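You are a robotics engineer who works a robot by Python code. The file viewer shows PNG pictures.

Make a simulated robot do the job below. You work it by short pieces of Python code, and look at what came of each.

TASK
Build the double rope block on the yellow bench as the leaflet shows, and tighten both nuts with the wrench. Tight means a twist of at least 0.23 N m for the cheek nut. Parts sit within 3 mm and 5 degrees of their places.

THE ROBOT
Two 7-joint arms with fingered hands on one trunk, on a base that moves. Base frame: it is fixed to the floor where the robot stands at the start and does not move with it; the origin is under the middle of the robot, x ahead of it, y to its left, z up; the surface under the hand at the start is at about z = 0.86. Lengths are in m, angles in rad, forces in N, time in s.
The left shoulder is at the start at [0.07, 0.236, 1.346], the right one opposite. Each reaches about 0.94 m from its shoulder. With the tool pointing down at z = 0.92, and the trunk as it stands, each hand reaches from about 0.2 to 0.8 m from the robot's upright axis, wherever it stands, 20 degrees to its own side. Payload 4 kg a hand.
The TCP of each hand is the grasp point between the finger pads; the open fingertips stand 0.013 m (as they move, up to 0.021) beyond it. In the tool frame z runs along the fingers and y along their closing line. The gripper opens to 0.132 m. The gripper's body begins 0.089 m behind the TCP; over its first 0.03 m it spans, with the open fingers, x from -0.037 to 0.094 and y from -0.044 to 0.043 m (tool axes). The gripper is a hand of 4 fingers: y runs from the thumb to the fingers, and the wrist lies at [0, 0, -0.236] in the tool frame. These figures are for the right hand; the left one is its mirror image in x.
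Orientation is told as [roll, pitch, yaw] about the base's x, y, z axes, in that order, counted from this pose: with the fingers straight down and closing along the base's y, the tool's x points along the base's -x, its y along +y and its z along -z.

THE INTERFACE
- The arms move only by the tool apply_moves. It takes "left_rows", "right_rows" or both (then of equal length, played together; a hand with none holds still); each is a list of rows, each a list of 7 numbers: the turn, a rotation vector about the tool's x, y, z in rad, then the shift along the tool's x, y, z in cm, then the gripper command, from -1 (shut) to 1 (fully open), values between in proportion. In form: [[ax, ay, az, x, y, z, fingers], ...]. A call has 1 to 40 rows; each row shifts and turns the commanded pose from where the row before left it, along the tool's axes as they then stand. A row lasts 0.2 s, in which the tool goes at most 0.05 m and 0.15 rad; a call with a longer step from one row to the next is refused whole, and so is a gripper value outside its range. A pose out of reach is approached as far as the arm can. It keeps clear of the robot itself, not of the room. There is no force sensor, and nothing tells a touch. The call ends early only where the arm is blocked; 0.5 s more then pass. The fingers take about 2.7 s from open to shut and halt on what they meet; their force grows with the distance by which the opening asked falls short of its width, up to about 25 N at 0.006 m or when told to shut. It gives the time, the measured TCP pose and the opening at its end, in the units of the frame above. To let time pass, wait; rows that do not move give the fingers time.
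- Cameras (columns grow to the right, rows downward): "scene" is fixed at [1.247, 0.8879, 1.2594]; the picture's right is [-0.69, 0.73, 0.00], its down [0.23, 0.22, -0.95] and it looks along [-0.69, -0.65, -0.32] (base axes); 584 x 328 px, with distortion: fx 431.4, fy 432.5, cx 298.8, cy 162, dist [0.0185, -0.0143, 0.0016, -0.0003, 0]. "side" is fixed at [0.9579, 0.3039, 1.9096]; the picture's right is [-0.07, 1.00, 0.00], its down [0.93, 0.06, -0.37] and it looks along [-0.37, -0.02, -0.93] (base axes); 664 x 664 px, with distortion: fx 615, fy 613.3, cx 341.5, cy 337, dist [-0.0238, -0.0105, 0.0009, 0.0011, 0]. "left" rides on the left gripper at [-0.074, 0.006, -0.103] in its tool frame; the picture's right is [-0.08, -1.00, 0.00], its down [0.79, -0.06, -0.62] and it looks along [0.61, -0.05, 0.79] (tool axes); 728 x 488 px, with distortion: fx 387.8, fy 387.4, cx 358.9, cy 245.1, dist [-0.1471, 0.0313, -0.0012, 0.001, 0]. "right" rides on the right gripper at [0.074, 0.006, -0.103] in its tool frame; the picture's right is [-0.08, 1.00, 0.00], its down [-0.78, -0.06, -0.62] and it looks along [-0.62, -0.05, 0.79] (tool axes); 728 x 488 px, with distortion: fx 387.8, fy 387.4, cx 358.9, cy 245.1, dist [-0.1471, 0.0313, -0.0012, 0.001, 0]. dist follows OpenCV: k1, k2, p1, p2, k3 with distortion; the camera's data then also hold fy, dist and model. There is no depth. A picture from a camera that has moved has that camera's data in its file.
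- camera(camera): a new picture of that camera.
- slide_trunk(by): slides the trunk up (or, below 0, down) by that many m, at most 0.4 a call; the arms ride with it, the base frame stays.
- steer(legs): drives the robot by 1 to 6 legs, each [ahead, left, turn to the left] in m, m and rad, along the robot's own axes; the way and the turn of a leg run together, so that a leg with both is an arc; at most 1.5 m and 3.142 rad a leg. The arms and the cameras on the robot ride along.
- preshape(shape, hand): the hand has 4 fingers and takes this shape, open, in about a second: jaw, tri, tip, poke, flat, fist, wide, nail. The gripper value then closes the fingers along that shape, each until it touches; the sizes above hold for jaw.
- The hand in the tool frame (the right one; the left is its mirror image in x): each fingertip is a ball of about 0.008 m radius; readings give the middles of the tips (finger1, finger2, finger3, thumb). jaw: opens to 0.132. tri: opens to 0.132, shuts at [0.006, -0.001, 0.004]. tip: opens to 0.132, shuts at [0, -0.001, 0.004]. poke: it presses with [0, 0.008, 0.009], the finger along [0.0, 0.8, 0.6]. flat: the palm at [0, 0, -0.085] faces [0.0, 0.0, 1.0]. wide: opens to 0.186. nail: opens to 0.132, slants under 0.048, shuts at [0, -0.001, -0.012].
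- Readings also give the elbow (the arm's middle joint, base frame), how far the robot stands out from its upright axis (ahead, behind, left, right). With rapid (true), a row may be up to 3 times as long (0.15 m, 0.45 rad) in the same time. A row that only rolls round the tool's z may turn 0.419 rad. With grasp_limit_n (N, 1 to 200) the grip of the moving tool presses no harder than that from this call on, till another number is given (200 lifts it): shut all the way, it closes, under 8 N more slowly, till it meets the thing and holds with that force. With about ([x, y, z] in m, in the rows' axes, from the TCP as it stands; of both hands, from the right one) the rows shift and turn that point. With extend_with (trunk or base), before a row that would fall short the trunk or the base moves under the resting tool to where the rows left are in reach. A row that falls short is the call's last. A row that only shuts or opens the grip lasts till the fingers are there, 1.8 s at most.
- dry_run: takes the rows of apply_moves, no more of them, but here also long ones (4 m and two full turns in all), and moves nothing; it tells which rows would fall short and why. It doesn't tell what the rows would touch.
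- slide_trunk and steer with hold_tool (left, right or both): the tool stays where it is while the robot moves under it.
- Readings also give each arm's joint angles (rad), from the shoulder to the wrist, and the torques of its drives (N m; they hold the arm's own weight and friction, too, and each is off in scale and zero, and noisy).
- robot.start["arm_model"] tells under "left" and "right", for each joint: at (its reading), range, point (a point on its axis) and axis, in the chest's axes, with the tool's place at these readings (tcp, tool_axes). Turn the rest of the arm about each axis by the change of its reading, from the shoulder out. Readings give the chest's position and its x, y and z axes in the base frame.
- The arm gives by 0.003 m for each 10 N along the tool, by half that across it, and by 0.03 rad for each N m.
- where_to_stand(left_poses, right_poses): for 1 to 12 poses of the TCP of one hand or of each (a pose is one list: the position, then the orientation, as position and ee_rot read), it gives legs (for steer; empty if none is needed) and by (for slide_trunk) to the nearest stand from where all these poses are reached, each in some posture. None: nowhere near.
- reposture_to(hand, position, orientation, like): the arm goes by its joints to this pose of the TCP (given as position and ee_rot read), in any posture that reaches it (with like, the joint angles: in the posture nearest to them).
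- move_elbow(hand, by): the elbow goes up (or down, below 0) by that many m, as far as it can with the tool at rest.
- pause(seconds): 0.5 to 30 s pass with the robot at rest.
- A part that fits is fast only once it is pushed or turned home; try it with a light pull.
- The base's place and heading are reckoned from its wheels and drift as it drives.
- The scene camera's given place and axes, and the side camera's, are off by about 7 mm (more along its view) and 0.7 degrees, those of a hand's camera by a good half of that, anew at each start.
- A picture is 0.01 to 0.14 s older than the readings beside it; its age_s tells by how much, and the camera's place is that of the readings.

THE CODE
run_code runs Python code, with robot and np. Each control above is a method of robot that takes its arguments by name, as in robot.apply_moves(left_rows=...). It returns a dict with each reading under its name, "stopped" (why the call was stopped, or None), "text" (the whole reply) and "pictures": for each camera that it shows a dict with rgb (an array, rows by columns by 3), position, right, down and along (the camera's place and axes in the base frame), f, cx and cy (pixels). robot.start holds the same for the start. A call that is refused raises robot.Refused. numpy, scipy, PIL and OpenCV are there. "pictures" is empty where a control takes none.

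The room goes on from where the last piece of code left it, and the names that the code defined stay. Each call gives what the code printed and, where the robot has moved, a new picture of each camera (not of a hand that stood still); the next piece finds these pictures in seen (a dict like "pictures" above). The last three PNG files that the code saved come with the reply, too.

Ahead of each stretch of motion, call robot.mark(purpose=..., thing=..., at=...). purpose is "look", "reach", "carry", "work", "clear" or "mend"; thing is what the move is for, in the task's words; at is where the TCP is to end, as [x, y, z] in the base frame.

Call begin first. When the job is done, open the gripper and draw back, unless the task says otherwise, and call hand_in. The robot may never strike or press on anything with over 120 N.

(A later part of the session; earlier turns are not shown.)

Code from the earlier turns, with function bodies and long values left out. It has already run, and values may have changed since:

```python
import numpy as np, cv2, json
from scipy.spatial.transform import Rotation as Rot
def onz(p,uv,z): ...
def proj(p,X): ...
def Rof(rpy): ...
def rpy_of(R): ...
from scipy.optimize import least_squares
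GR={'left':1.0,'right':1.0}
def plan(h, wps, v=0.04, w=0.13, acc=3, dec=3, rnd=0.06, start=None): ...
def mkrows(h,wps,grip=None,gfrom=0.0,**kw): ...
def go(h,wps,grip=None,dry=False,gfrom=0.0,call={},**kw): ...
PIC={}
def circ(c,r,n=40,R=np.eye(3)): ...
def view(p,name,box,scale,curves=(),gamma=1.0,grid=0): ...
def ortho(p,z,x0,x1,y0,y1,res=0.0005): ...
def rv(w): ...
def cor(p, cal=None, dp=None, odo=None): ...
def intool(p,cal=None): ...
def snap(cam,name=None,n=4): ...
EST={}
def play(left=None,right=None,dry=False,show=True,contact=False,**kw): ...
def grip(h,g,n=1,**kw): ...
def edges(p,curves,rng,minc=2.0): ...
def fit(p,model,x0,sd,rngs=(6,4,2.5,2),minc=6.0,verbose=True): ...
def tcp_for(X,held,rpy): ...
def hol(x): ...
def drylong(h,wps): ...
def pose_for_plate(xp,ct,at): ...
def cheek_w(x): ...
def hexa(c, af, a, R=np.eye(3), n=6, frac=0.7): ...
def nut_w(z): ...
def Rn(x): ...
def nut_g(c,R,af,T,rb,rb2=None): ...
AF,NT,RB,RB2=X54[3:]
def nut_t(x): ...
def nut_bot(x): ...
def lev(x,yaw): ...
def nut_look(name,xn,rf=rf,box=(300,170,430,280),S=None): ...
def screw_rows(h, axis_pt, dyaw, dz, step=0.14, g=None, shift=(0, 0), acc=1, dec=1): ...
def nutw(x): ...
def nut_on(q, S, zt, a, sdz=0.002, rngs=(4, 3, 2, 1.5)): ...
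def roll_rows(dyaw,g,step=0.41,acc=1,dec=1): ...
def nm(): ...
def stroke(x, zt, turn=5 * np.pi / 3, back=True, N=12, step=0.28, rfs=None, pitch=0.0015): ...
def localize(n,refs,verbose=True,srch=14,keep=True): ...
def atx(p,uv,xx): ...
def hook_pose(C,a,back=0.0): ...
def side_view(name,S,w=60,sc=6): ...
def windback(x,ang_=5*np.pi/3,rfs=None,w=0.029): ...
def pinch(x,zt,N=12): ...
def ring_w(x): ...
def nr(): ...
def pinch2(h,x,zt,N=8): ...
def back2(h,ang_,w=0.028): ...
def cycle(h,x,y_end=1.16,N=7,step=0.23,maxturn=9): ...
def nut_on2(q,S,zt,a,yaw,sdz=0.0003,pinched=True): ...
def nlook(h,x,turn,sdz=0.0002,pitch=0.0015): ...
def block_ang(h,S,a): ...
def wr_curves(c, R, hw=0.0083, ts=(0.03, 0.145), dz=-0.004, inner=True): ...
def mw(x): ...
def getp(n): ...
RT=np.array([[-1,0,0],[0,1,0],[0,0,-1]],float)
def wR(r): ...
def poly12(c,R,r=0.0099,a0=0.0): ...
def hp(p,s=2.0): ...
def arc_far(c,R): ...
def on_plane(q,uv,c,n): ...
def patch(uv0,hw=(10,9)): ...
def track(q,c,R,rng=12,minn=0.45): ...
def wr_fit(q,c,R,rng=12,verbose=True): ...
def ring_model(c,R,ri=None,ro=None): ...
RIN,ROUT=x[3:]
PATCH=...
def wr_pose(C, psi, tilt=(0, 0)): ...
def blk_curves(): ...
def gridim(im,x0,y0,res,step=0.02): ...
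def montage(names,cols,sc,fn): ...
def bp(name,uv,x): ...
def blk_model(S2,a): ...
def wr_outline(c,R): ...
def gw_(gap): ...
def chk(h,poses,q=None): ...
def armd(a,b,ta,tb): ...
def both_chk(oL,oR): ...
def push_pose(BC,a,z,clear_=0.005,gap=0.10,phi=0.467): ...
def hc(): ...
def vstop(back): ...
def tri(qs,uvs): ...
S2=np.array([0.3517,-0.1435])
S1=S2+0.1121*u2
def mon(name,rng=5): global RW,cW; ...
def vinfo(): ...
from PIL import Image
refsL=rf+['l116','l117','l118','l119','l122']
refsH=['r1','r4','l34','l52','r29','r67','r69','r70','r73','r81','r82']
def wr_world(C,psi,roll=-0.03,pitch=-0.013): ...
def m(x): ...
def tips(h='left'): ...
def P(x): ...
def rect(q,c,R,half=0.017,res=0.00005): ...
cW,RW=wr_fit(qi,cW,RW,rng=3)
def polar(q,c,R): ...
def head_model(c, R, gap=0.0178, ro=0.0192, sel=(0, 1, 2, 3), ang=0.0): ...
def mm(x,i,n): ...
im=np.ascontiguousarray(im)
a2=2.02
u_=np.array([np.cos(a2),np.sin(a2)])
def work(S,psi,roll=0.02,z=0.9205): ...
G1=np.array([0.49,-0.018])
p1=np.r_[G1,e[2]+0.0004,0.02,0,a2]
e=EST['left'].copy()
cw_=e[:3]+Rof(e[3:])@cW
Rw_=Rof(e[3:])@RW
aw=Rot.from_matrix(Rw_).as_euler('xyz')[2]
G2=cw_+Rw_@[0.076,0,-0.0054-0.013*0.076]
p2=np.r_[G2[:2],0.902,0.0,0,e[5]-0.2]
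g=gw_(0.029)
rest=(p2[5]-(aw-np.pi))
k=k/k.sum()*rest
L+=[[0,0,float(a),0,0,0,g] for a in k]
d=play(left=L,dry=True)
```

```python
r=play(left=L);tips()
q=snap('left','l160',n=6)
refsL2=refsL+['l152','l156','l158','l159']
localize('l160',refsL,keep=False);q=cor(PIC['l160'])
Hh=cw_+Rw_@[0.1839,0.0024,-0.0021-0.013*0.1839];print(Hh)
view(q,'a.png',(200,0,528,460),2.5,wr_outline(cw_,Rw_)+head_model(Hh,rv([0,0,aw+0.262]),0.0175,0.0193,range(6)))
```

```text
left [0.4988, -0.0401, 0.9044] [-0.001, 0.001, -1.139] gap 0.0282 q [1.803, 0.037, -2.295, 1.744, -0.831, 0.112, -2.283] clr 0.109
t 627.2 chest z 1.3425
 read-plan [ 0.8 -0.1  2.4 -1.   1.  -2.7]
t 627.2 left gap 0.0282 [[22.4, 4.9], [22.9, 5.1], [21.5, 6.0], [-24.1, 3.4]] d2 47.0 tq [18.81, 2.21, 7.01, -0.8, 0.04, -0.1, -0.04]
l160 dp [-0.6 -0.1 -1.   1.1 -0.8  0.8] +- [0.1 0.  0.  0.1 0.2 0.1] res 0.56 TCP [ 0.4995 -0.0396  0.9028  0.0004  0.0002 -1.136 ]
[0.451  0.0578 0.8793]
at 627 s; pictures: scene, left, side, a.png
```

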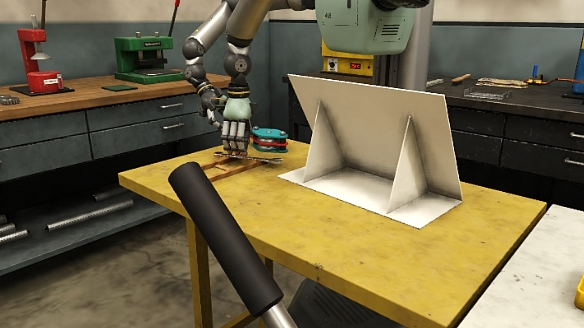

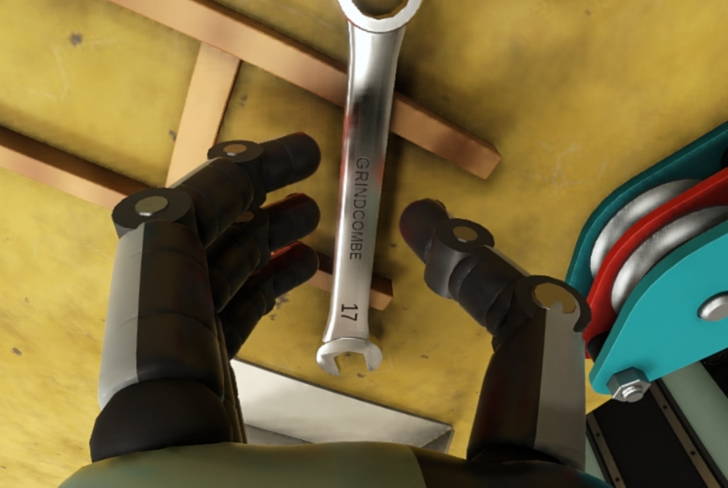

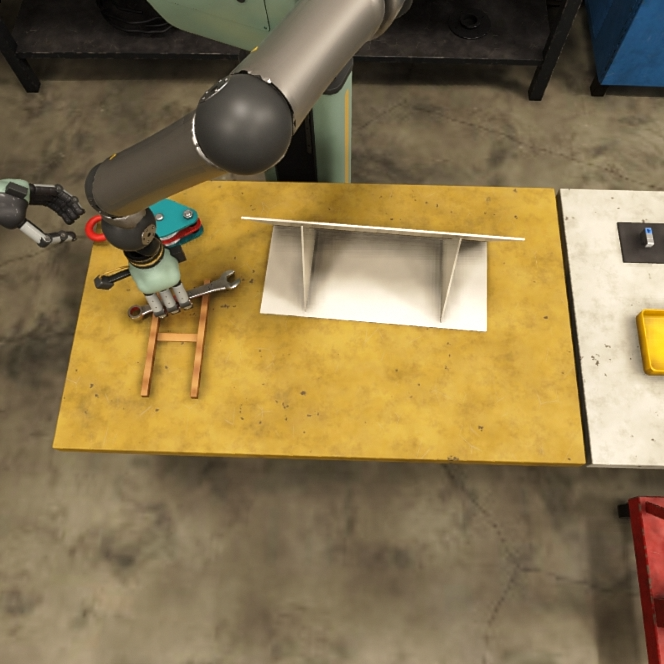

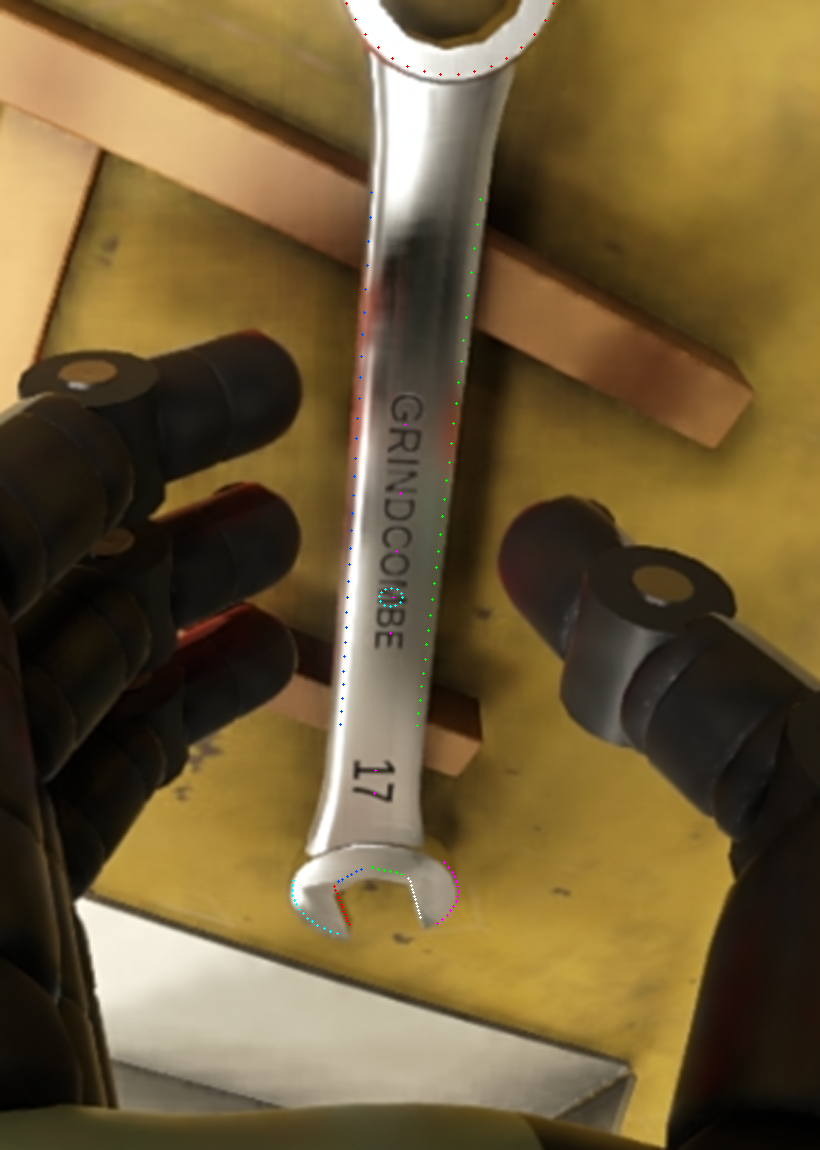

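```python
T=track(q,cw_,Rw_,6)
pts=np.array([onz(q,np.array([t[1]]),0.8795) for t in T]);mod=np.array([cw_+Rw_@t[0] for t in T]);print([round(float(t[2]),2) for t in T]);print(((pts-mod)*1000).round(1))
dd=(pts-mod)[:,:2].mean(0);uw=np.array([np.cos(aw),np.sin(aw)]);mw=np.array([-uw[1],uw[0]])
da=np.polyfit([t[0][0] for t in T],(pts-mod)[:,:2]@mw,1)[0];print(dd,da)
Hc=np.r_[G2[:2]+dd,0.8767]
tgt=tcp_for(Hc,np.array([0,-0.0008,0.0036]),[0.02,0,aw+da-np.pi]);print(tgt,EST['left'])
```

```text
[0.53, 0.53, 0.58, 0.77, 0.82, 0.9, 0.88]
[[ 0.1  0.7 -0.6]
 [ 0.1  0.6 -0.6]
 [-0.1  0.8 -0.5]
 [-0.1  0.7 -0.5]
 [-0.3  0.8 -0.5]
 [-0.4  1.  -0.5]
 [-0.4  1.1 -0.4]]
[-0.0001  0.0008] -0.004338862955724133
[ 0.4994 -0.0378  0.8803  0.02    0.     -1.138 ] [ 0.4995 -0.0396  0.9028  0.0004  0.0002 -1.136 ]
at 627 s; pictures: none, as the robot has not moved
```

```python
robot.mark(purpose='reach',thing='wrench',at=[float(x) for x in tgt[:3]])
r=go('left',[tgt+[0,0,0.0003,0,0,0]],v=0.01,acc=1,dec=2)
q=snap('left','l161',n=6);localize('l161',refsL,keep=False);q=cor(PIC['l161'])
e=EST['left'];print('handle centre in tool',Rof(e[3:]).T@(Hc-e[:3]));tips()
view(q,'a.png',(200,0,528,460),2.5,wr_outline(cw_+np.r_[dd,-0.0005],Rw_)+head_model(Hh+np.r_[dd,0],rv([0,0,aw+0.262]),0.0175,0.0193,range(6)))
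```

```text
left [0.4986, -0.0382, 0.8805] [0.018, 0.001, -1.137] gap 0.0282 q [1.717, 0.045, -2.264, 1.703, -0.887, 0.047, -2.32] clr 0.104
t 628.3 chest z 1.343
 read-plan [ 0.1  0.7 -0.1 -2.   1.   3.6]
l161 dp [-0.7 -0.4 -0.7  1.4  0.4 -0.5] +- [0.1 0.  0.  0.1 0.2 0.2] res 0.5 TCP [ 0.4991 -0.0379  0.8805  0.0188  0.0017 -1.1358]
handle centre in tool [-0.     -0.0004  0.0038]
t 628.3 left gap 0.0282 [[22.4, 4.9], [22.9, 5.1], [21.5, 6.0], [-24.1, 3.4]] d2 47.0 tq [19.41, 1.04, 7.13, -0.58, 0.07, -0.15, -0.06]
at 628 s; pictures: scene, left, side, a.png
```

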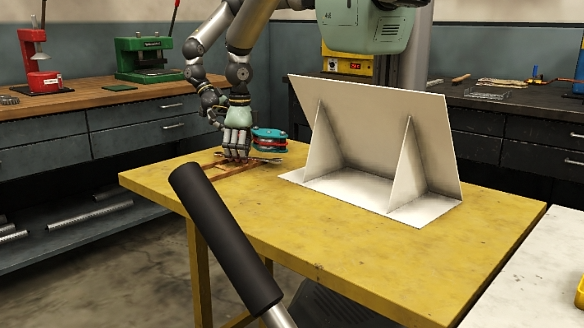

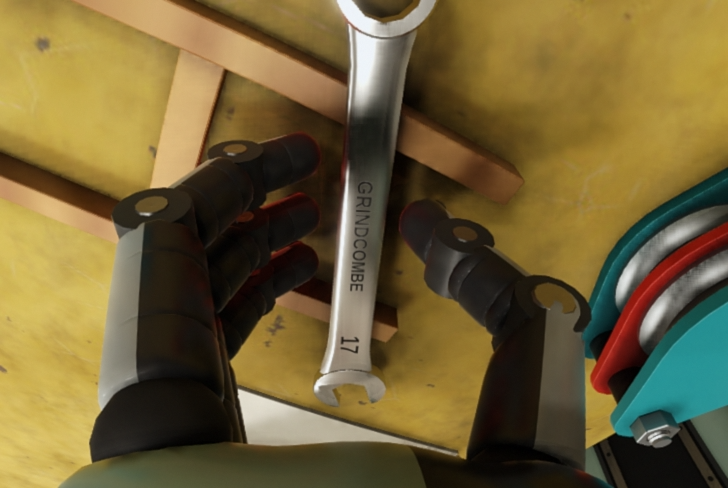

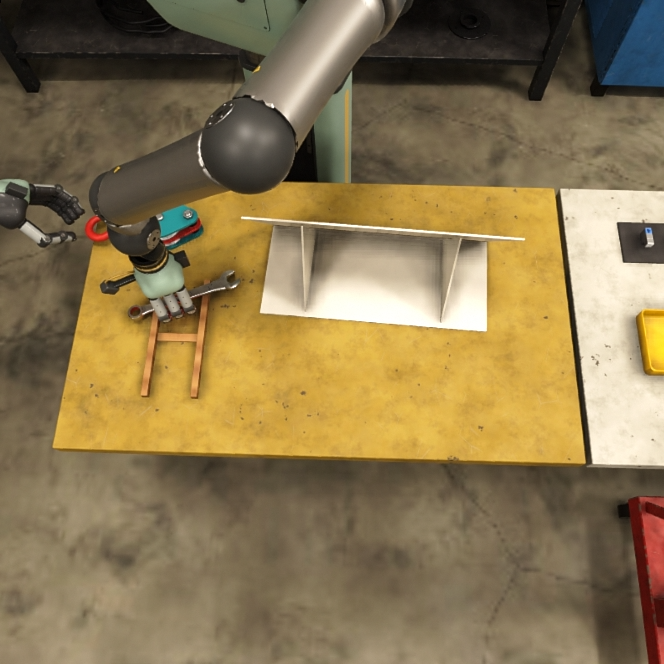

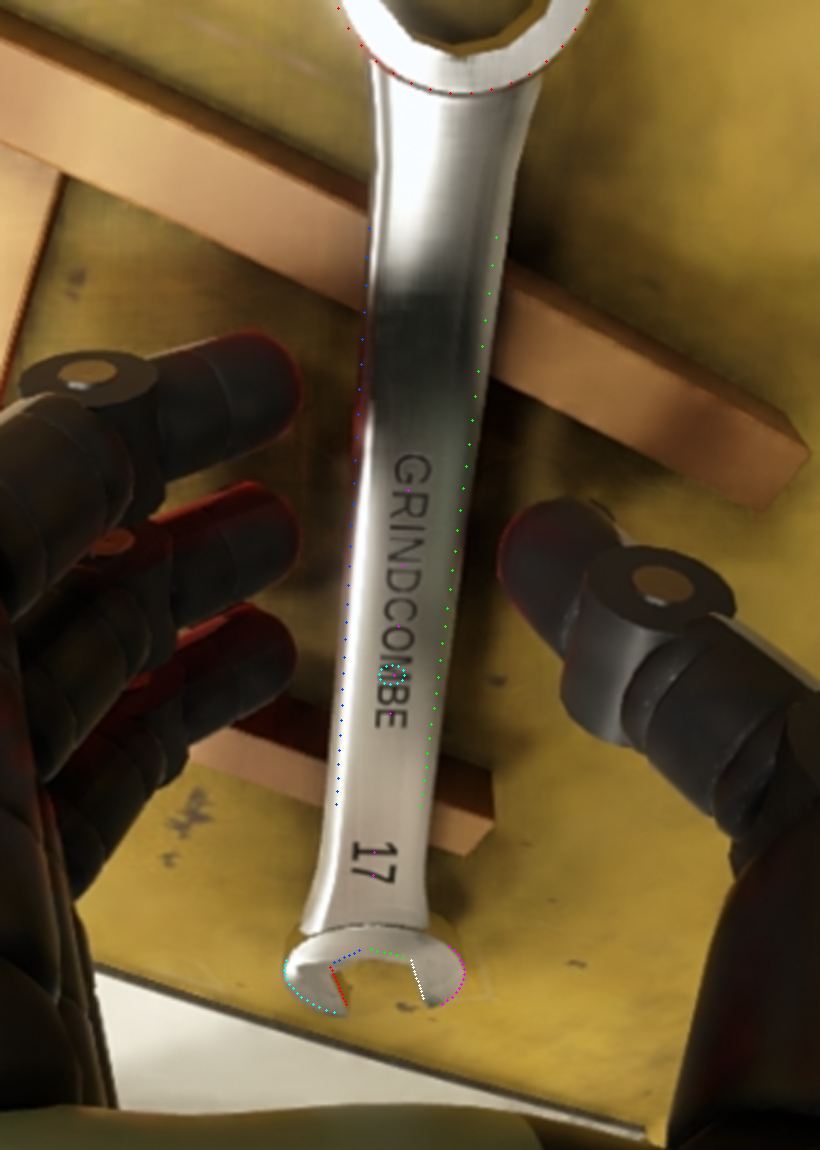

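```python
psi0=aw+da-np.pi;ZM=0.8767
def hm(x): return head_model(np.array([x[0],x[1],ZM+0.0032]),rv([0,0,x[2]]),x[3],x[4],(0,1,4,5))+[np.array([x[0],x[1],ZM+0.0032])+x[4]*np.c_[np.cos(x[2]+np.linspace(2.3,3.6,10)),np.sin(x[2]+np.linspace(2.3,3.6,10)),np.zeros(10)]]
x=fit(q,hm,[Hh[0]+dd[0],Hh[1]+dd[1],aw+0.262,0.0175,0.0193],[.001,.001,.03,.0005,.0005],rngs=(3,2,1.5),minc=4)
Hd0=np.array([x[0],x[1],ZM+0.0032]);Rh0=rv([0,0,psi0]);JAW=x[2]-psi0;GAPJ=x[3];ROH=x[4];print(Hd0,JAW-np.pi,GAPJ)
view(q,'a.png',(300,350,400,420),12,hm(x)+head_model(Hd0,rv([0,0,x[2]]),x[3],x[4],(2,3)))
# patches on the handle's top, in the head frame
print(Rh0.T@(Hc-Hd0))
yc=(Rh0.T@(Hc-Hd0))[1];Hq=hp(q);PATCH2=[]
for t0,t1 in((0.032,0.046),(0.074,0.089),(0.089,0.101),(0.101,0.112),(0.112,0.123)):
    X,Y=np.meshgrid(np.arange(t0,t1,0.0003),np.arange(-0.0042,0.0042,0.0003)+yc);P_=np.c_[X.ravel(),Y.ravel(),np.full(X.size,-0.0006)]
    uv=proj(q,Hd0+P_@Rh0.T).astype(np.float32);PATCH2.append((P_,cv2.remap(Hq,uv[:,0][None],uv[:,1][None],cv2.INTER_LINEAR)[0]))
def rm(x): return [np.array([x[0],x[1],ZM+0.0054])+ROUT*np.c_[np.cos(aw+np.linspace(-1.1,1.1,20)),np.sin(aw+np.linspace(-1.1,1.1,20)),np.zeros(20)]]
xr=fit(q,rm,cw_[:2]+dd,[.001,.001],rngs=(4,3,2),minc=4);RINGH=Rh0.T@(np.r_[xr,ZM+0.0054]-Hd0);print(RINGH)
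PATCH1=PATCH
def hd_curves(c,R):
    Rj=R@rv([0,0,JAW]);a=np.linspace(2.3,3.6,10);b=np.pi+np.linspace(-1.0,1.0,16)
    return head_model(c,Rj,GAPJ,ROH,(0,1,4,5))+[c+ROH*np.c_[np.cos(a),np.sin(a),0*a]@Rj.T, c+(RINGH+ROUT*np.c_[np.cos(b),np.sin(b),0*b])@R.T]
def hd_fit(q,c,R,rng=8,use=(0,1,2,3,4,5),verbose=True):
    global PATCH
    PATCH=PATCH2;piv=np.array([0.108,yc,-0.0032])
    def pose_(x):
        R1=rv(x[3:])@R;return c+R@piv+x[:3]-R1@piv,R1
    x=np.zeros(6);sd=np.array([.003,.003,.003,.1,.1,.05]);cv=lambda x:[hd_curves(*pose_(x))[i] for i in use]
    for tr,er in((rng,5),(3,3),(2,2),(1,1.5)):
        T=track(q,*pose_(x),tr);E=edges(q,cv(x),er,4)
        def f(x):
            c1,R1=pose_(x)
            return np.concatenate([(((proj(q,k)-e)*n).sum(1)/0.5)[ok] for k,(e,n,ok) in zip(cv(x),E)]+[(proj(q,c1+R1@X)-uv)/0.25 for X,uv,_ in T]+[x/sd])
        s=least_squares(f,x,loss='soft_l1',x_scale=sd);x=s.x
    c1,R1=pose_(x)
    if verbose: print('head top',c1.round(4),'rot',Rot.from_matrix(R1@RT.T).as_rotvec().round(3),'+-',np.sqrt(np.diag(np.linalg.inv(s.jac.T@s.jac))).round(4),'ncc',[round(float(t[2]),2) for t in T],'res',np.median(np.abs(s.fun)).round(2),'grip pt',(c1+R1@piv).round(4))
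    return c1,R1
e=EST['left'];cH=Rof(e[3:]).T@(Hd0-e[:3]);RH=Rof(e[3:]).T@Rh0;print(cH,Rot.from_matrix(RH@RT.T).as_rotvec())
cH,RH=hd_fit(intool(PIC['l161']),cH,RH,3)
def mon2(name,rng=5,use=(0,1,2,3,4,5),n=4):
    global cH,RH
    q=snap('left',name,n=n);tips();cH,RH=hd_fit(intool(q),cH,RH,rng,use);return q
r=grip('left',gw_(0.011),grasp_limit_n=12)
q=mon2('l162')
view(intool(q),'b.png',(200,0,528,460),2.5,hd_curves(cH,RH))
```

```text
fit [0.4507 0.059  2.2722 0.0178 0.0193] +- [0.0002 0.0002 0.0135 0.0001 0.0001] n 56 res px 0.27
[0.4507 0.059  0.8799] 0.26860829437720835 0.017757277785582407
[ 0.1082  0.0029 -0.0032]
fit [ 0.5304 -0.1072] +- [0.0001 0.    ] n 22 res px 0.34
[0.1843 0.0027 0.0022]
[ 0.1082 -0.0031  0.0007] [ 0.0188 -0.0017  0.0022]
head top [ 0.1083 -0.0031  0.0008] rot [-0.01  -0.001  0.002] +- [0.0001 0.     0.0002 0.0062 0.0015 0.0004] ncc [1.0, 1.0, 1.0, 1.0, 1.0] res 0.15 grip pt [ 0.0003 -0.0004  0.0038]
left [0.4989, -0.0378, 0.8803] [0.02, 0.0, -1.138] gap 0.0141 q [1.717, 0.045, -2.265, 1.703, -0.885, 0.045, -2.318] clr 0.103
t 629.6 chest z 1.343
 read-plan [ 0.7  1.3 -0.2  1.2 -1.7  0.4]
t 629.6 left gap 0.0141 [[15.1, 5.1], [15.2, 5.4], [14.9, 4.8], [-16.1, 2.8]] d2 31.4 tq [19.53, 1.18, 7.68, -0.5, -0.01, -0.02, -0.09]
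head top [ 0.1081 -0.004   0.0006] rot [ 0.024 -0.005 -0.014] +- [0.0001 0.     0.0002 0.0067 0.0015 0.0005] ncc [0.98, 0.98, 0.97, 0.96, 0.97] res 0.39 grip pt [0.0001 0.0003 0.0033]
at 630 s; pictures: scene, left, side, a.png, b.png
```

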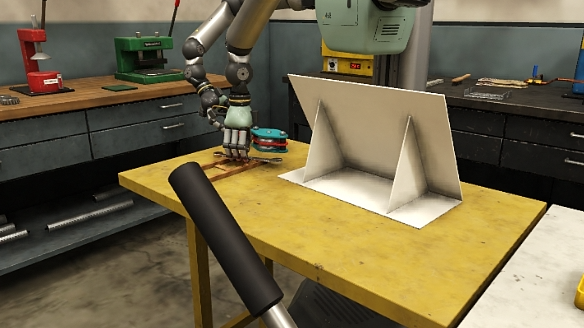

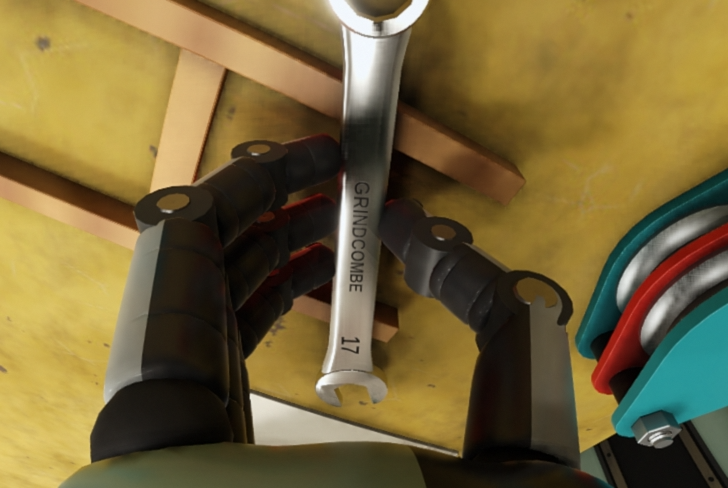

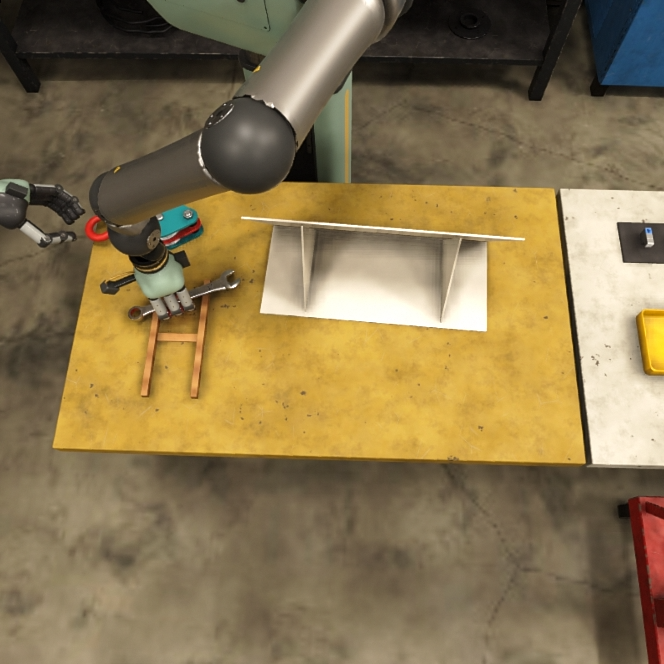

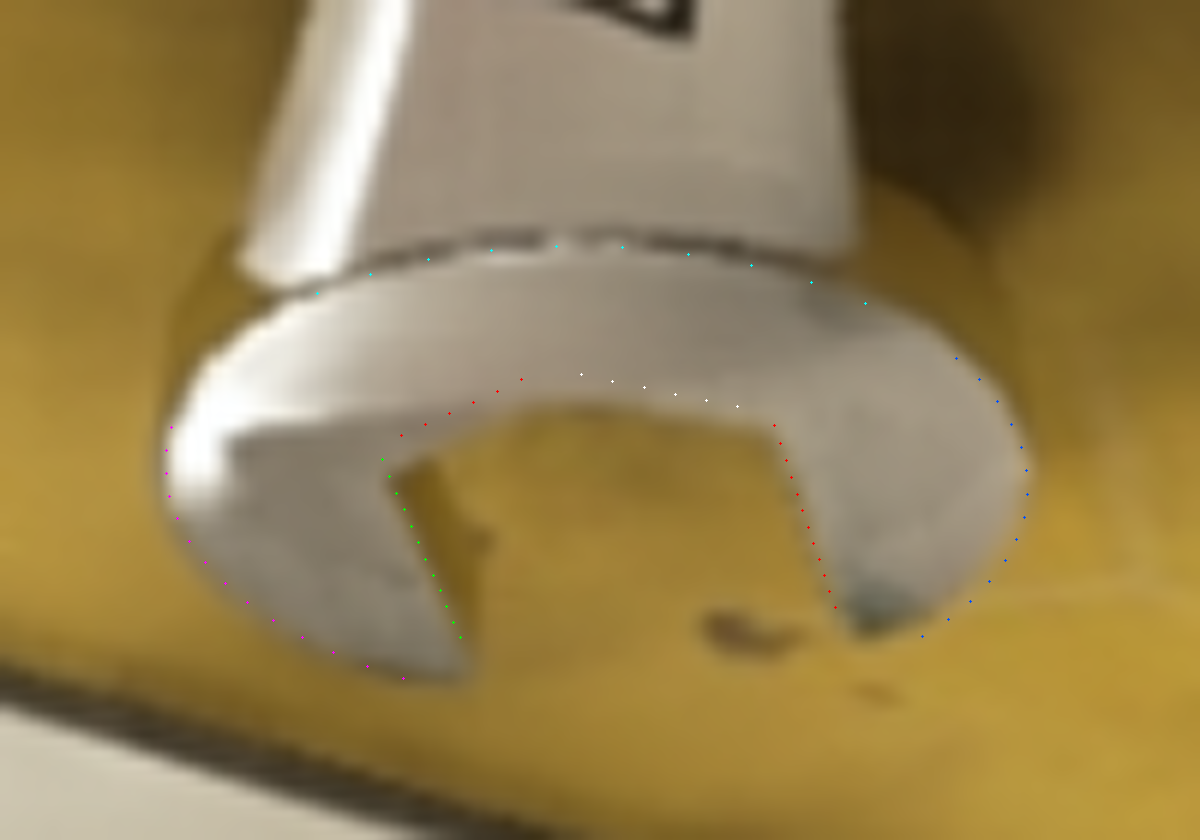

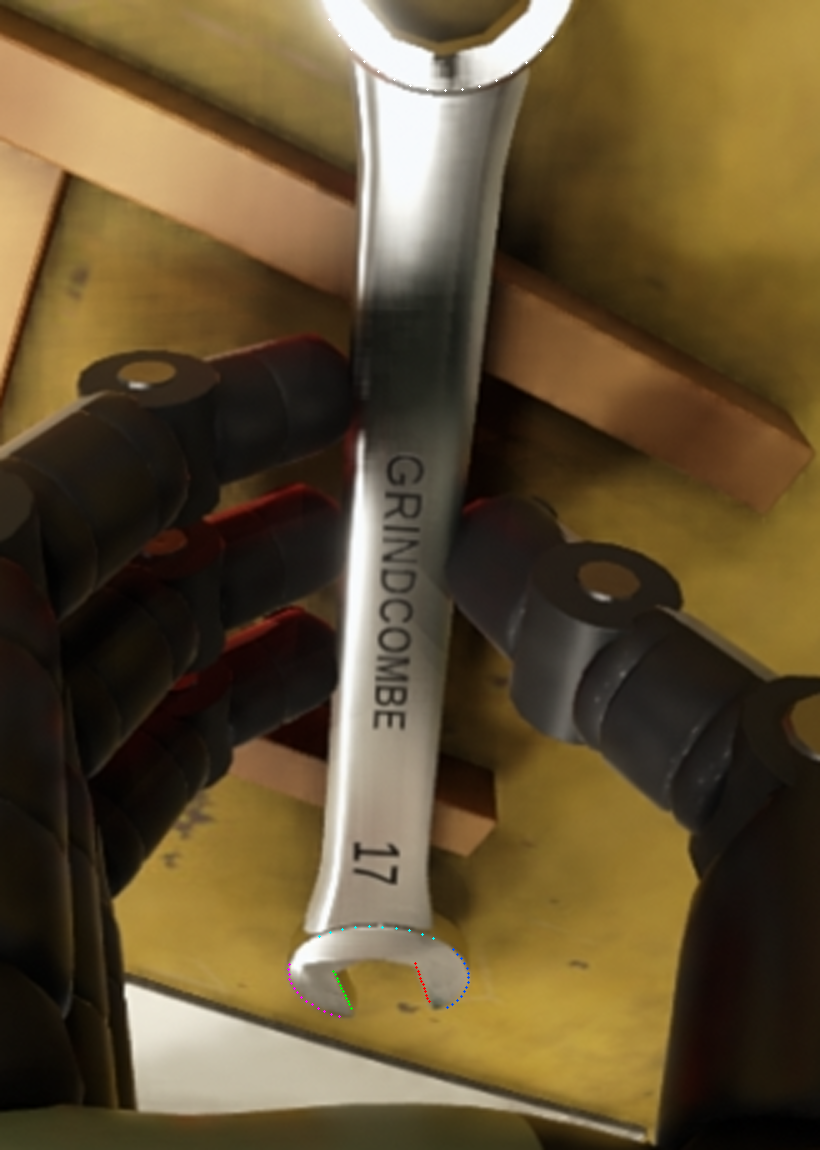

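```python
def hd_pose(C,psi,tilt=(0,0)):
    Rt=rv([0,0,psi])@rv([tilt[0],tilt[1],0])@RH.T
    return np.r_[np.array(C)-Rt@cH,rpy_of(Rt)]
JO=JAW-np.pi
def at_nut(S,psi,back,z,side=0.0,tilt=(0,0)):
    a=psi+JO;return hd_pose(np.r_[S+back*np.array([np.cos(a),np.sin(a)])+side*np.array([-np.sin(a),np.cos(a)]),z],psi,tilt)
hov=at_nut(S2,0.755,0.030,0.929);print(hov)
robot.mark(purpose='carry',thing='wrench',at=[float(x) for x in hov[:3]])
r=go('left',[EST['left']+[0,0,0.012,0,0,0]],v=0.006,acc=1,dec=1)
q=mon2('l163')
```

```text
[ 0.4443 -0.0419  0.9291  0.0238  0.0052  0.7412]
left [0.5006, -0.038, 0.8934] [0.02, 0.0, -1.138] gap 0.0138 q [1.742, 0.056, -2.251, 1.728, -0.897, 0.056, -2.309] clr 0.108
t 630.9 chest z 1.343
 read-plan [ 2.1  0.6  1.   0.7 -1.   0.2]
t 630.9 left gap 0.0138 [[15.1, 5.1], [15.2, 5.4], [14.9, 4.8], [-16.1, 2.8]] d2 31.4 tq [20.01, 0.95, 7.97, -0.72, -0.07, 0.05, -0.12]
head top [ 0.1081 -0.004   0.0022] rot [ 0.021 -0.019 -0.013] +- [0.0001 0.     0.0002 0.0066 0.0015 0.0005] ncc [0.98, 0.98, 0.98, 0.96, 0.96] res 0.46 grip pt [0.0002 0.0003 0.0035]
at 631 s; pictures: scene, left, side
```

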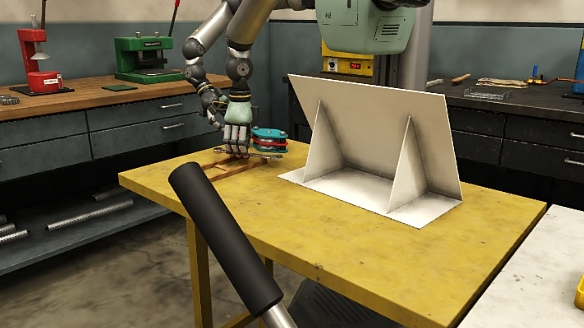

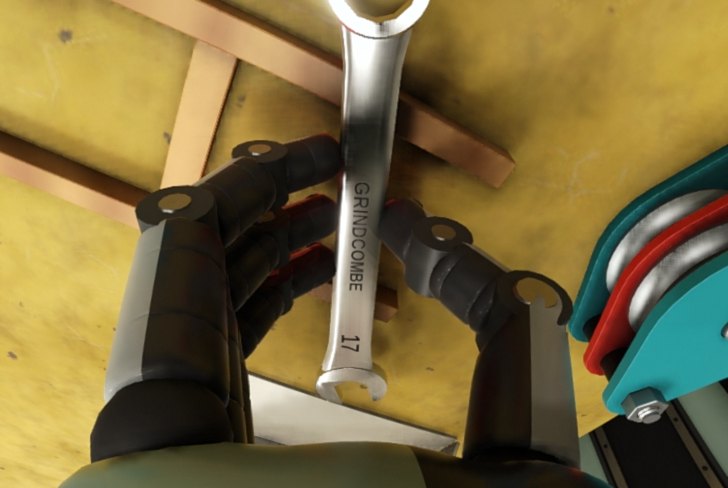

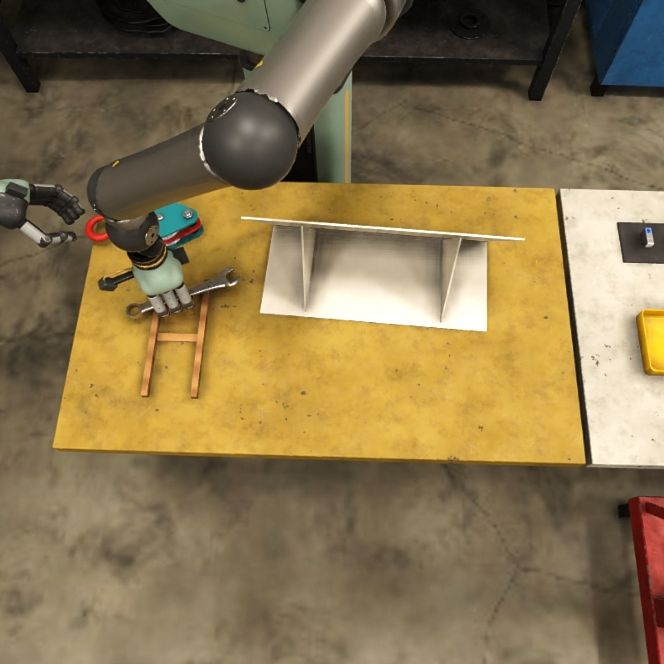

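```python
hov=at_nut(S2,0.755,0.030,0.930);e=EST['left'].copy();print(hov)
w1=e+[-0.004,0,0.040,0,0.01,0.55];w2=hov+[0.012,0.002,0.008,0,0,-0.25]
L=mkrows('left',[w1,w2,hov],v=0.025,w=0.14,acc=2,dec=2,rnd=0.015)
w0,out=plan('left',[w1,w2,hov],v=0.025,w=0.14,acc=2,dec=2,rnd=0.015)
print(np.array([o[:3]+Rof(o[3:])@cH for o in out]).round(3))
r=play(left=L)
q=mon2('l164',use=(0,1,2,3,4,5));localize('l164',refsL,keep=False);qq=cor(PIC['l164'])
e=EST['left'];Hw=e[:3]+Rof(e[3:])@cH;print('head',Hw,Rot.from_matrix(Rof(e[3:])@RH).as_euler('xyz'))
view(qq,'a.png',(290,340,430,450),9,hd_curves(Hw,Rof(e[3:])@RH)[:5]+[np.vstack(hexa(np.r_[S2,0.9213],AF,0.49,n=7)),circ([*S2,0.9254],0.0041,24)])
```

```text
[ 0.4444 -0.0419  0.9303  0.021   0.0188  0.7423]
[[ 0.446  0.057  0.894]
 [ 0.438  0.052  0.901]
 [ 0.425  0.043  0.911]
 [ 0.414  0.032  0.92 ]
 [ 0.403  0.02   0.926]
 [ 0.392  0.007  0.93 ]
 [ 0.383 -0.006  0.933]
 [ 0.375 -0.021  0.934]
 [ 0.369 -0.036  0.935]
 [ 0.364 -0.05   0.936]
 [ 0.362 -0.065  0.936]
 [ 0.361 -0.079  0.937]
 [ 0.362 -0.093  0.936]
 [ 0.364 -0.106  0.934]
 [ 0.366 -0.114  0.931]
 [ 0.367 -0.118  0.93 ]]
left [0.4425, -0.0419, 0.9314] [0.019, 0.024, 0.74] gap 0.0138 q [1.588, 0.159, -1.923, 1.841, -1.213, -0.051, -0.401] clr 0.113
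t 634.3 chest z 1.3461
 read-plan [-1.   1.   1.1 -2.   5.2  0.4]
t 634.3 left gap 0.0138 [[15.1, 5.1], [15.2, 5.4], [14.9, 4.8], [-16.1, 2.8]] d2 31.4 tq [18.7, 0.11, 9.45, 0.5, 0.04, 0.02, -0.12]
head top [ 0.108  -0.004   0.0037] rot [ 0.02  -0.034 -0.013] +- [0.0001 0.     0.0002 0.0064 0.0016 0.0005] ncc [0.98, 0.98, 0.96, 0.94, 0.94] res 0.4 grip pt [0.     0.0003 0.0033]
l164 dp [-0.1 -0.2 -1.3  0.   2.1 -0.1] +- [0.1 0.1 0.  0.3 0.3 0.1] res 0.44 TCP [ 0.4433 -0.041   0.9297  0.0202  0.0261  0.7418]
head [ 0.3663 -0.1169  0.9287] [ 0.0005 -0.0084  0.7544]
at 634 s; pictures: scene, left, side, a.png
```

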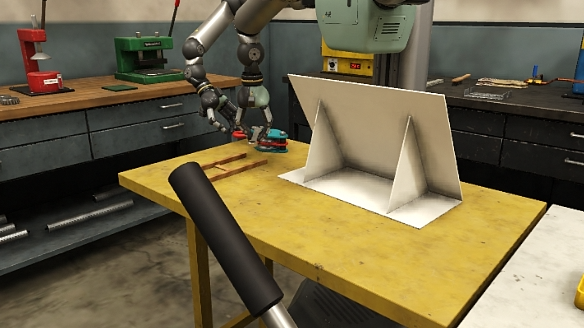

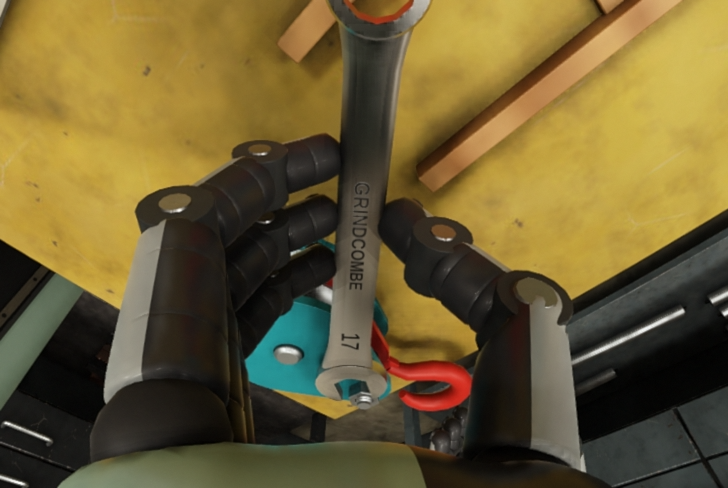

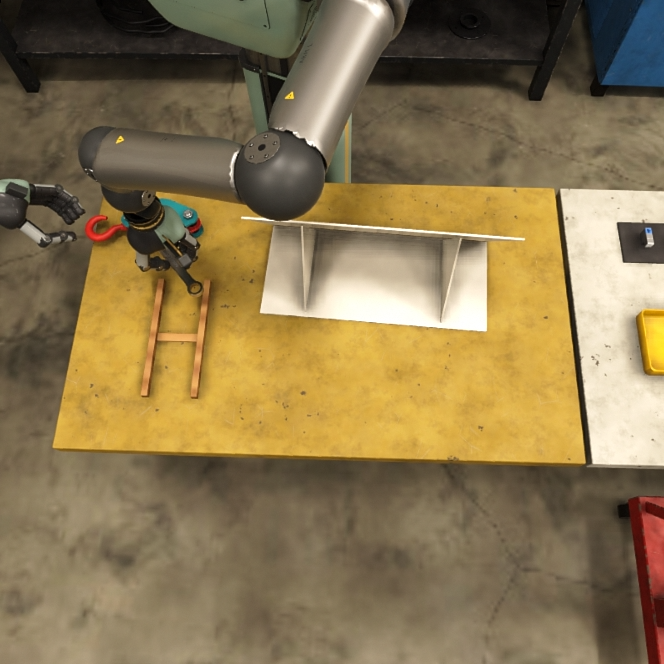

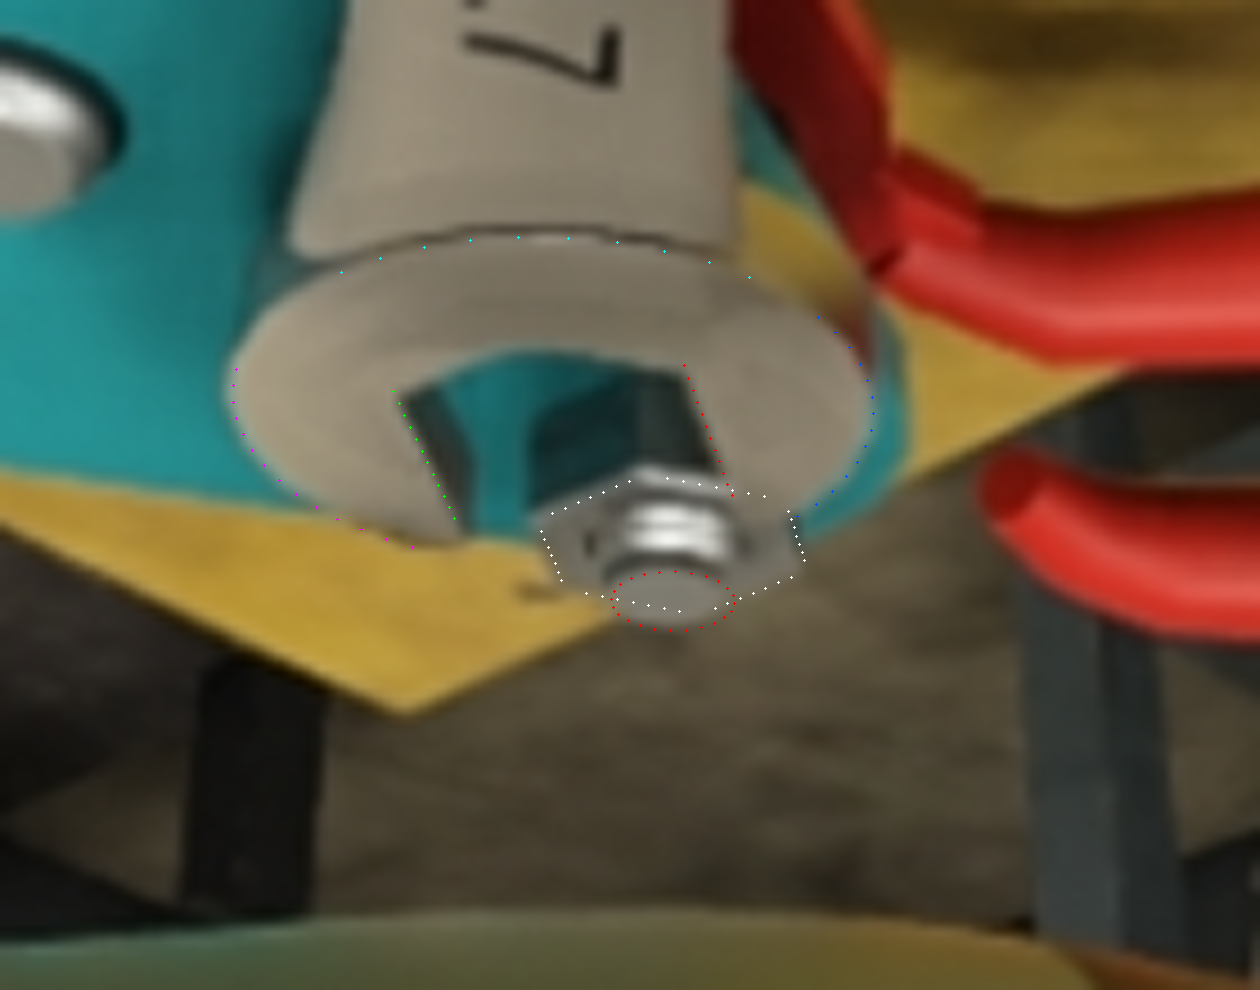

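```python
p=snap('right','r89',n=6);localize('r89',refsH,keep=False);qr_=cor(PIC['r89'])
def nutv(S,n_,ks,z0=0.9146,z1=0.9203):
    z=np.linspace(z0,z1,8);return [np.c_[np.tile(S+AF/np.sqrt(3)*np.array([np.cos(n_+np.pi/6+k*np.pi/3),np.sin(n_+np.pi/6+k*np.pi/3)]),(8,1)),z] for k in ks]
Rh=Rof(e[3:])@RH
cvs=hd_curves(Hw,Rh)[:5];cvs=[np.vstack(cvs),np.vstack(cvs)-Rh[:,2]*0.0066]
view(qr_,'a.png',(300,265,420,335),12,nutv(S2,0.49,range(6))+cvs,gamma=0.7)
view(qq,'b.png',(335,370,390,415),22,nutv(S2,0.49,(0,1,5))+[np.vstack(hexa(np.r_[S2,0.9213],AF,0.49,n=7)),np.vstack(hexa(np.r_[S2,0.9136],AF,0.49,n=7)),circ([*S2,0.9254],0.0041,24)],gamma=0.6)
```

```text
r89 dp [-0.4  1.1  0.1 -0.6 -0.6  1.3] +- [0.1 0.1 0.  0.1 0.1 0.2] res 0.94 TCP [ 0.3651 -0.2607  0.8977  0.0041 -0.7465  1.6915]
at 634 s; pictures: a.png, b.png
```

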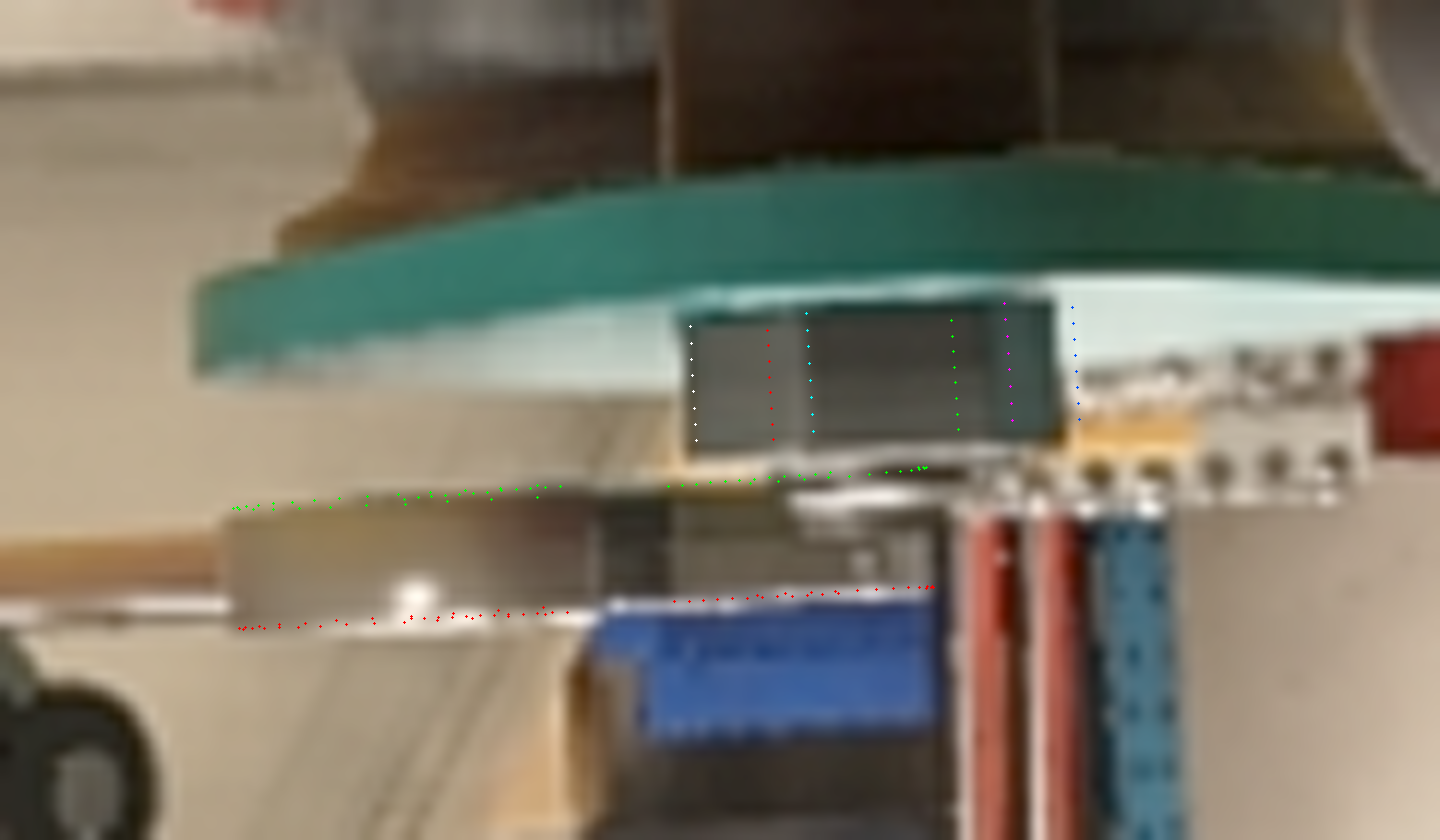

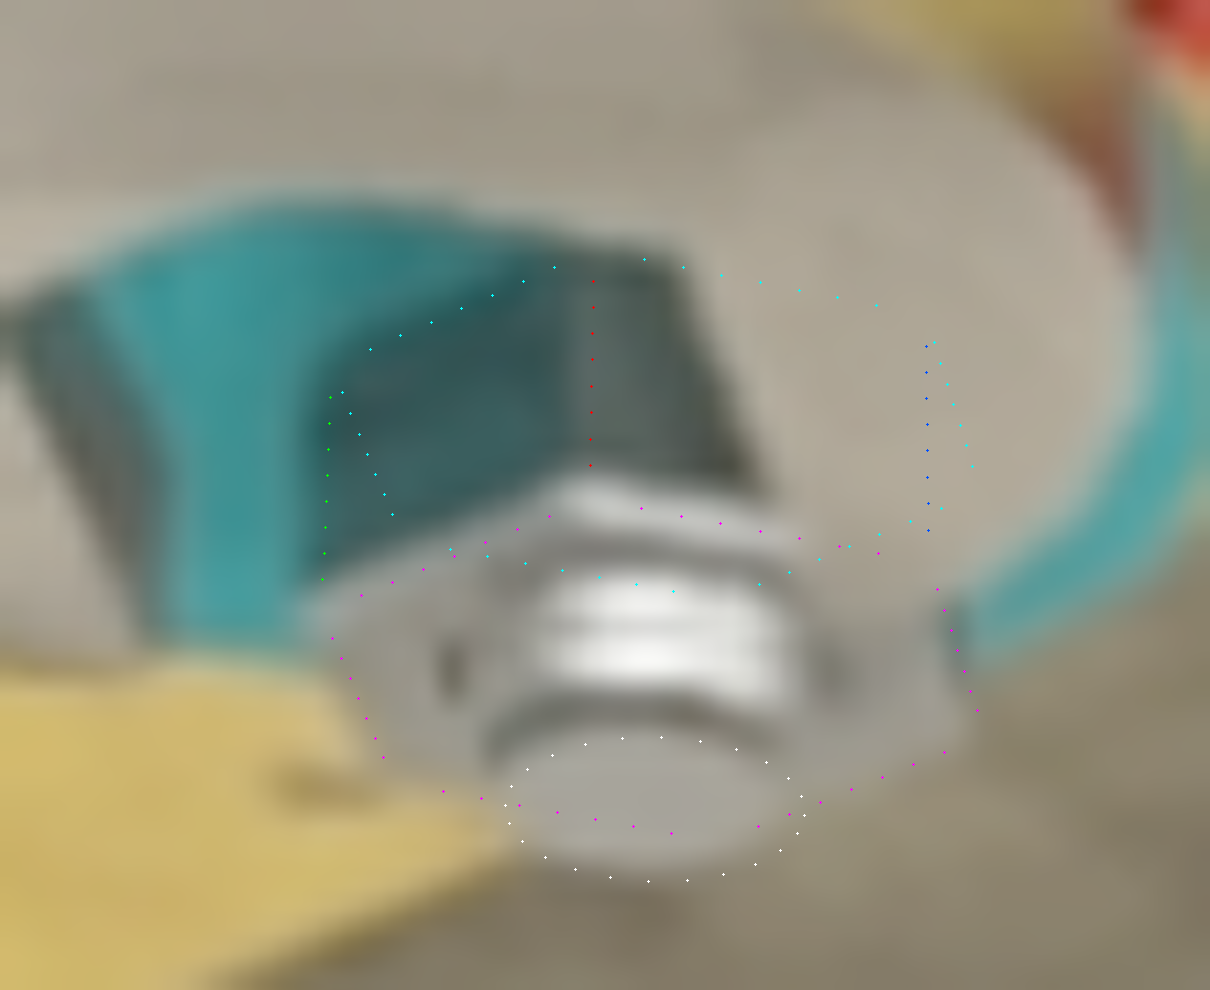

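```python
def nutfit(q,S,n_,tops=(0,1,2,3,4,5),verts=(),sdn=0.02,sdz=0.0002):
    def m(x):
        hx=hexa(np.array([x[0],x[1],x[3]]),AF,x[2],n=7,frac=0.6)
        return [hx[k] for k in tops]+nutv(np.array(x[:2]),x[2],verts)+[circ([x[0],x[1],x[3]+0.0041],0.0040,24)]
    x=fit(q,m,[S[0],S[1],n_,0.9211],[.001,.001,sdn,sdz],rngs=(2.5,2,1.5),minc=3);return x,m(x)
x,cv_=nutfit(qq,S2,0.49,tops=(1,2,3,4),verts=(0,1));view(qq,'a.png',(335,370,390,415),22,cv_,gamma=0.6)
S2=x[:2].copy();n2=0.49
psi2=n2+np.pi/6-JO;print(psi2)
t=at_nut(S2,psi2,0.0225,0.9216);print(t,EST['left'])
robot.mark(purpose='reach',thing='nut at the hook end',at=[float(v) for v in at_nut(S2,psi2,0.002,0.9212)[:3]])
r=go('left',[t],v=0.004,acc=1,dec=2)
def look(name,S,n_,tops,verts=(),box=(320,355,410,430),use=(0,1,2,3,4,5)):
    q=mon2(name,use=use);localize(name,refsL,keep=False);qq=cor(PIC[name]);e=EST['left']
    Hw=e[:3]+Rof(e[3:])@cH;Rh=Rof(e[3:])@RH;eu=Rot.from_matrix(Rh).as_euler('xyz')
    x,cv_=nutfit(qq,S,n_,tops,verts);a=eu[2]+JO;d=Hw[:2]-x[:2]
    print('head',Hw.round(4),eu.round(3),'back',round(d@[np.cos(a),np.sin(a)]*1000,2),'side',round(d@[-np.sin(a),np.cos(a)]*1000,2),'jaw-nut angle',round((a-x[2]-np.pi/6+np.pi/6)%(np.pi/3)-np.pi/6,3))
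    view(qq,'b.png',box,14,hd_curves(Hw,Rh)[:5]+cv_,gamma=0.6);return x,Hw,Rh,qq
x,Hw,Rh,qq=look('l165',S2,n2,(0,1,2,3,4,5),(0,1))
```

```text
fit [ 0.3512 -0.1429  0.4881  0.9211] +- [0.0003 0.0003 0.0137 0.0002] n 56 res px 0.3
0.7449904812210906
[ 0.4409 -0.0487  0.9217  0.0196  0.0344  0.7324] [ 0.4433 -0.041   0.9297  0.0202  0.0261  0.7418]
left [0.441, -0.0493, 0.9208] [0.017, 0.028, 0.728] gap 0.0138 q [1.573, 0.136, -1.93, 1.813, -1.201, -0.061, -0.419] clr 0.111
t 635.7 chest z 1.3462
 read-plan [ 1.   0.4 -0.9 -2.6 -6.4 -1.7]
t 635.7 left gap 0.0138 [[15.1, 5.1], [15.2, 5.4], [14.9, 4.8], [-16.1, 2.8]] d2 31.4 tq [18.87, 0.25, 9.14, 0.6, 0.02, 0.12, -0.02]
head top [ 0.108  -0.0039  0.0038] rot [ 0.021 -0.035 -0.012] +- [0.0001 0.     0.0002 0.006  0.0015 0.0006] ncc [0.98, 0.98, 0.96, 0.94, 0.95] res 0.48 grip pt [0.     0.0004 0.0033]
l165 dp [-0.8 -0.7  0.3 -1.1  1.3  0.4] +- [0.1 0.1 0.  0.3 0.3 0.2] res 0.52 TCP [ 0.4413 -0.0488  0.9217  0.0165  0.0291  0.7312]
fit [ 0.3514 -0.1428  0.5096  0.9211] +- [0.0003 0.0003 0.0181 0.0002] n 56 res px 0.29
head [ 0.3634 -0.1238  0.9209] [-0.004 -0.006  0.743] back 22.45 side -0.04 jaw-nut angle -0.021
at 636 s; pictures: scene, left, side, a.png, b.png
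```

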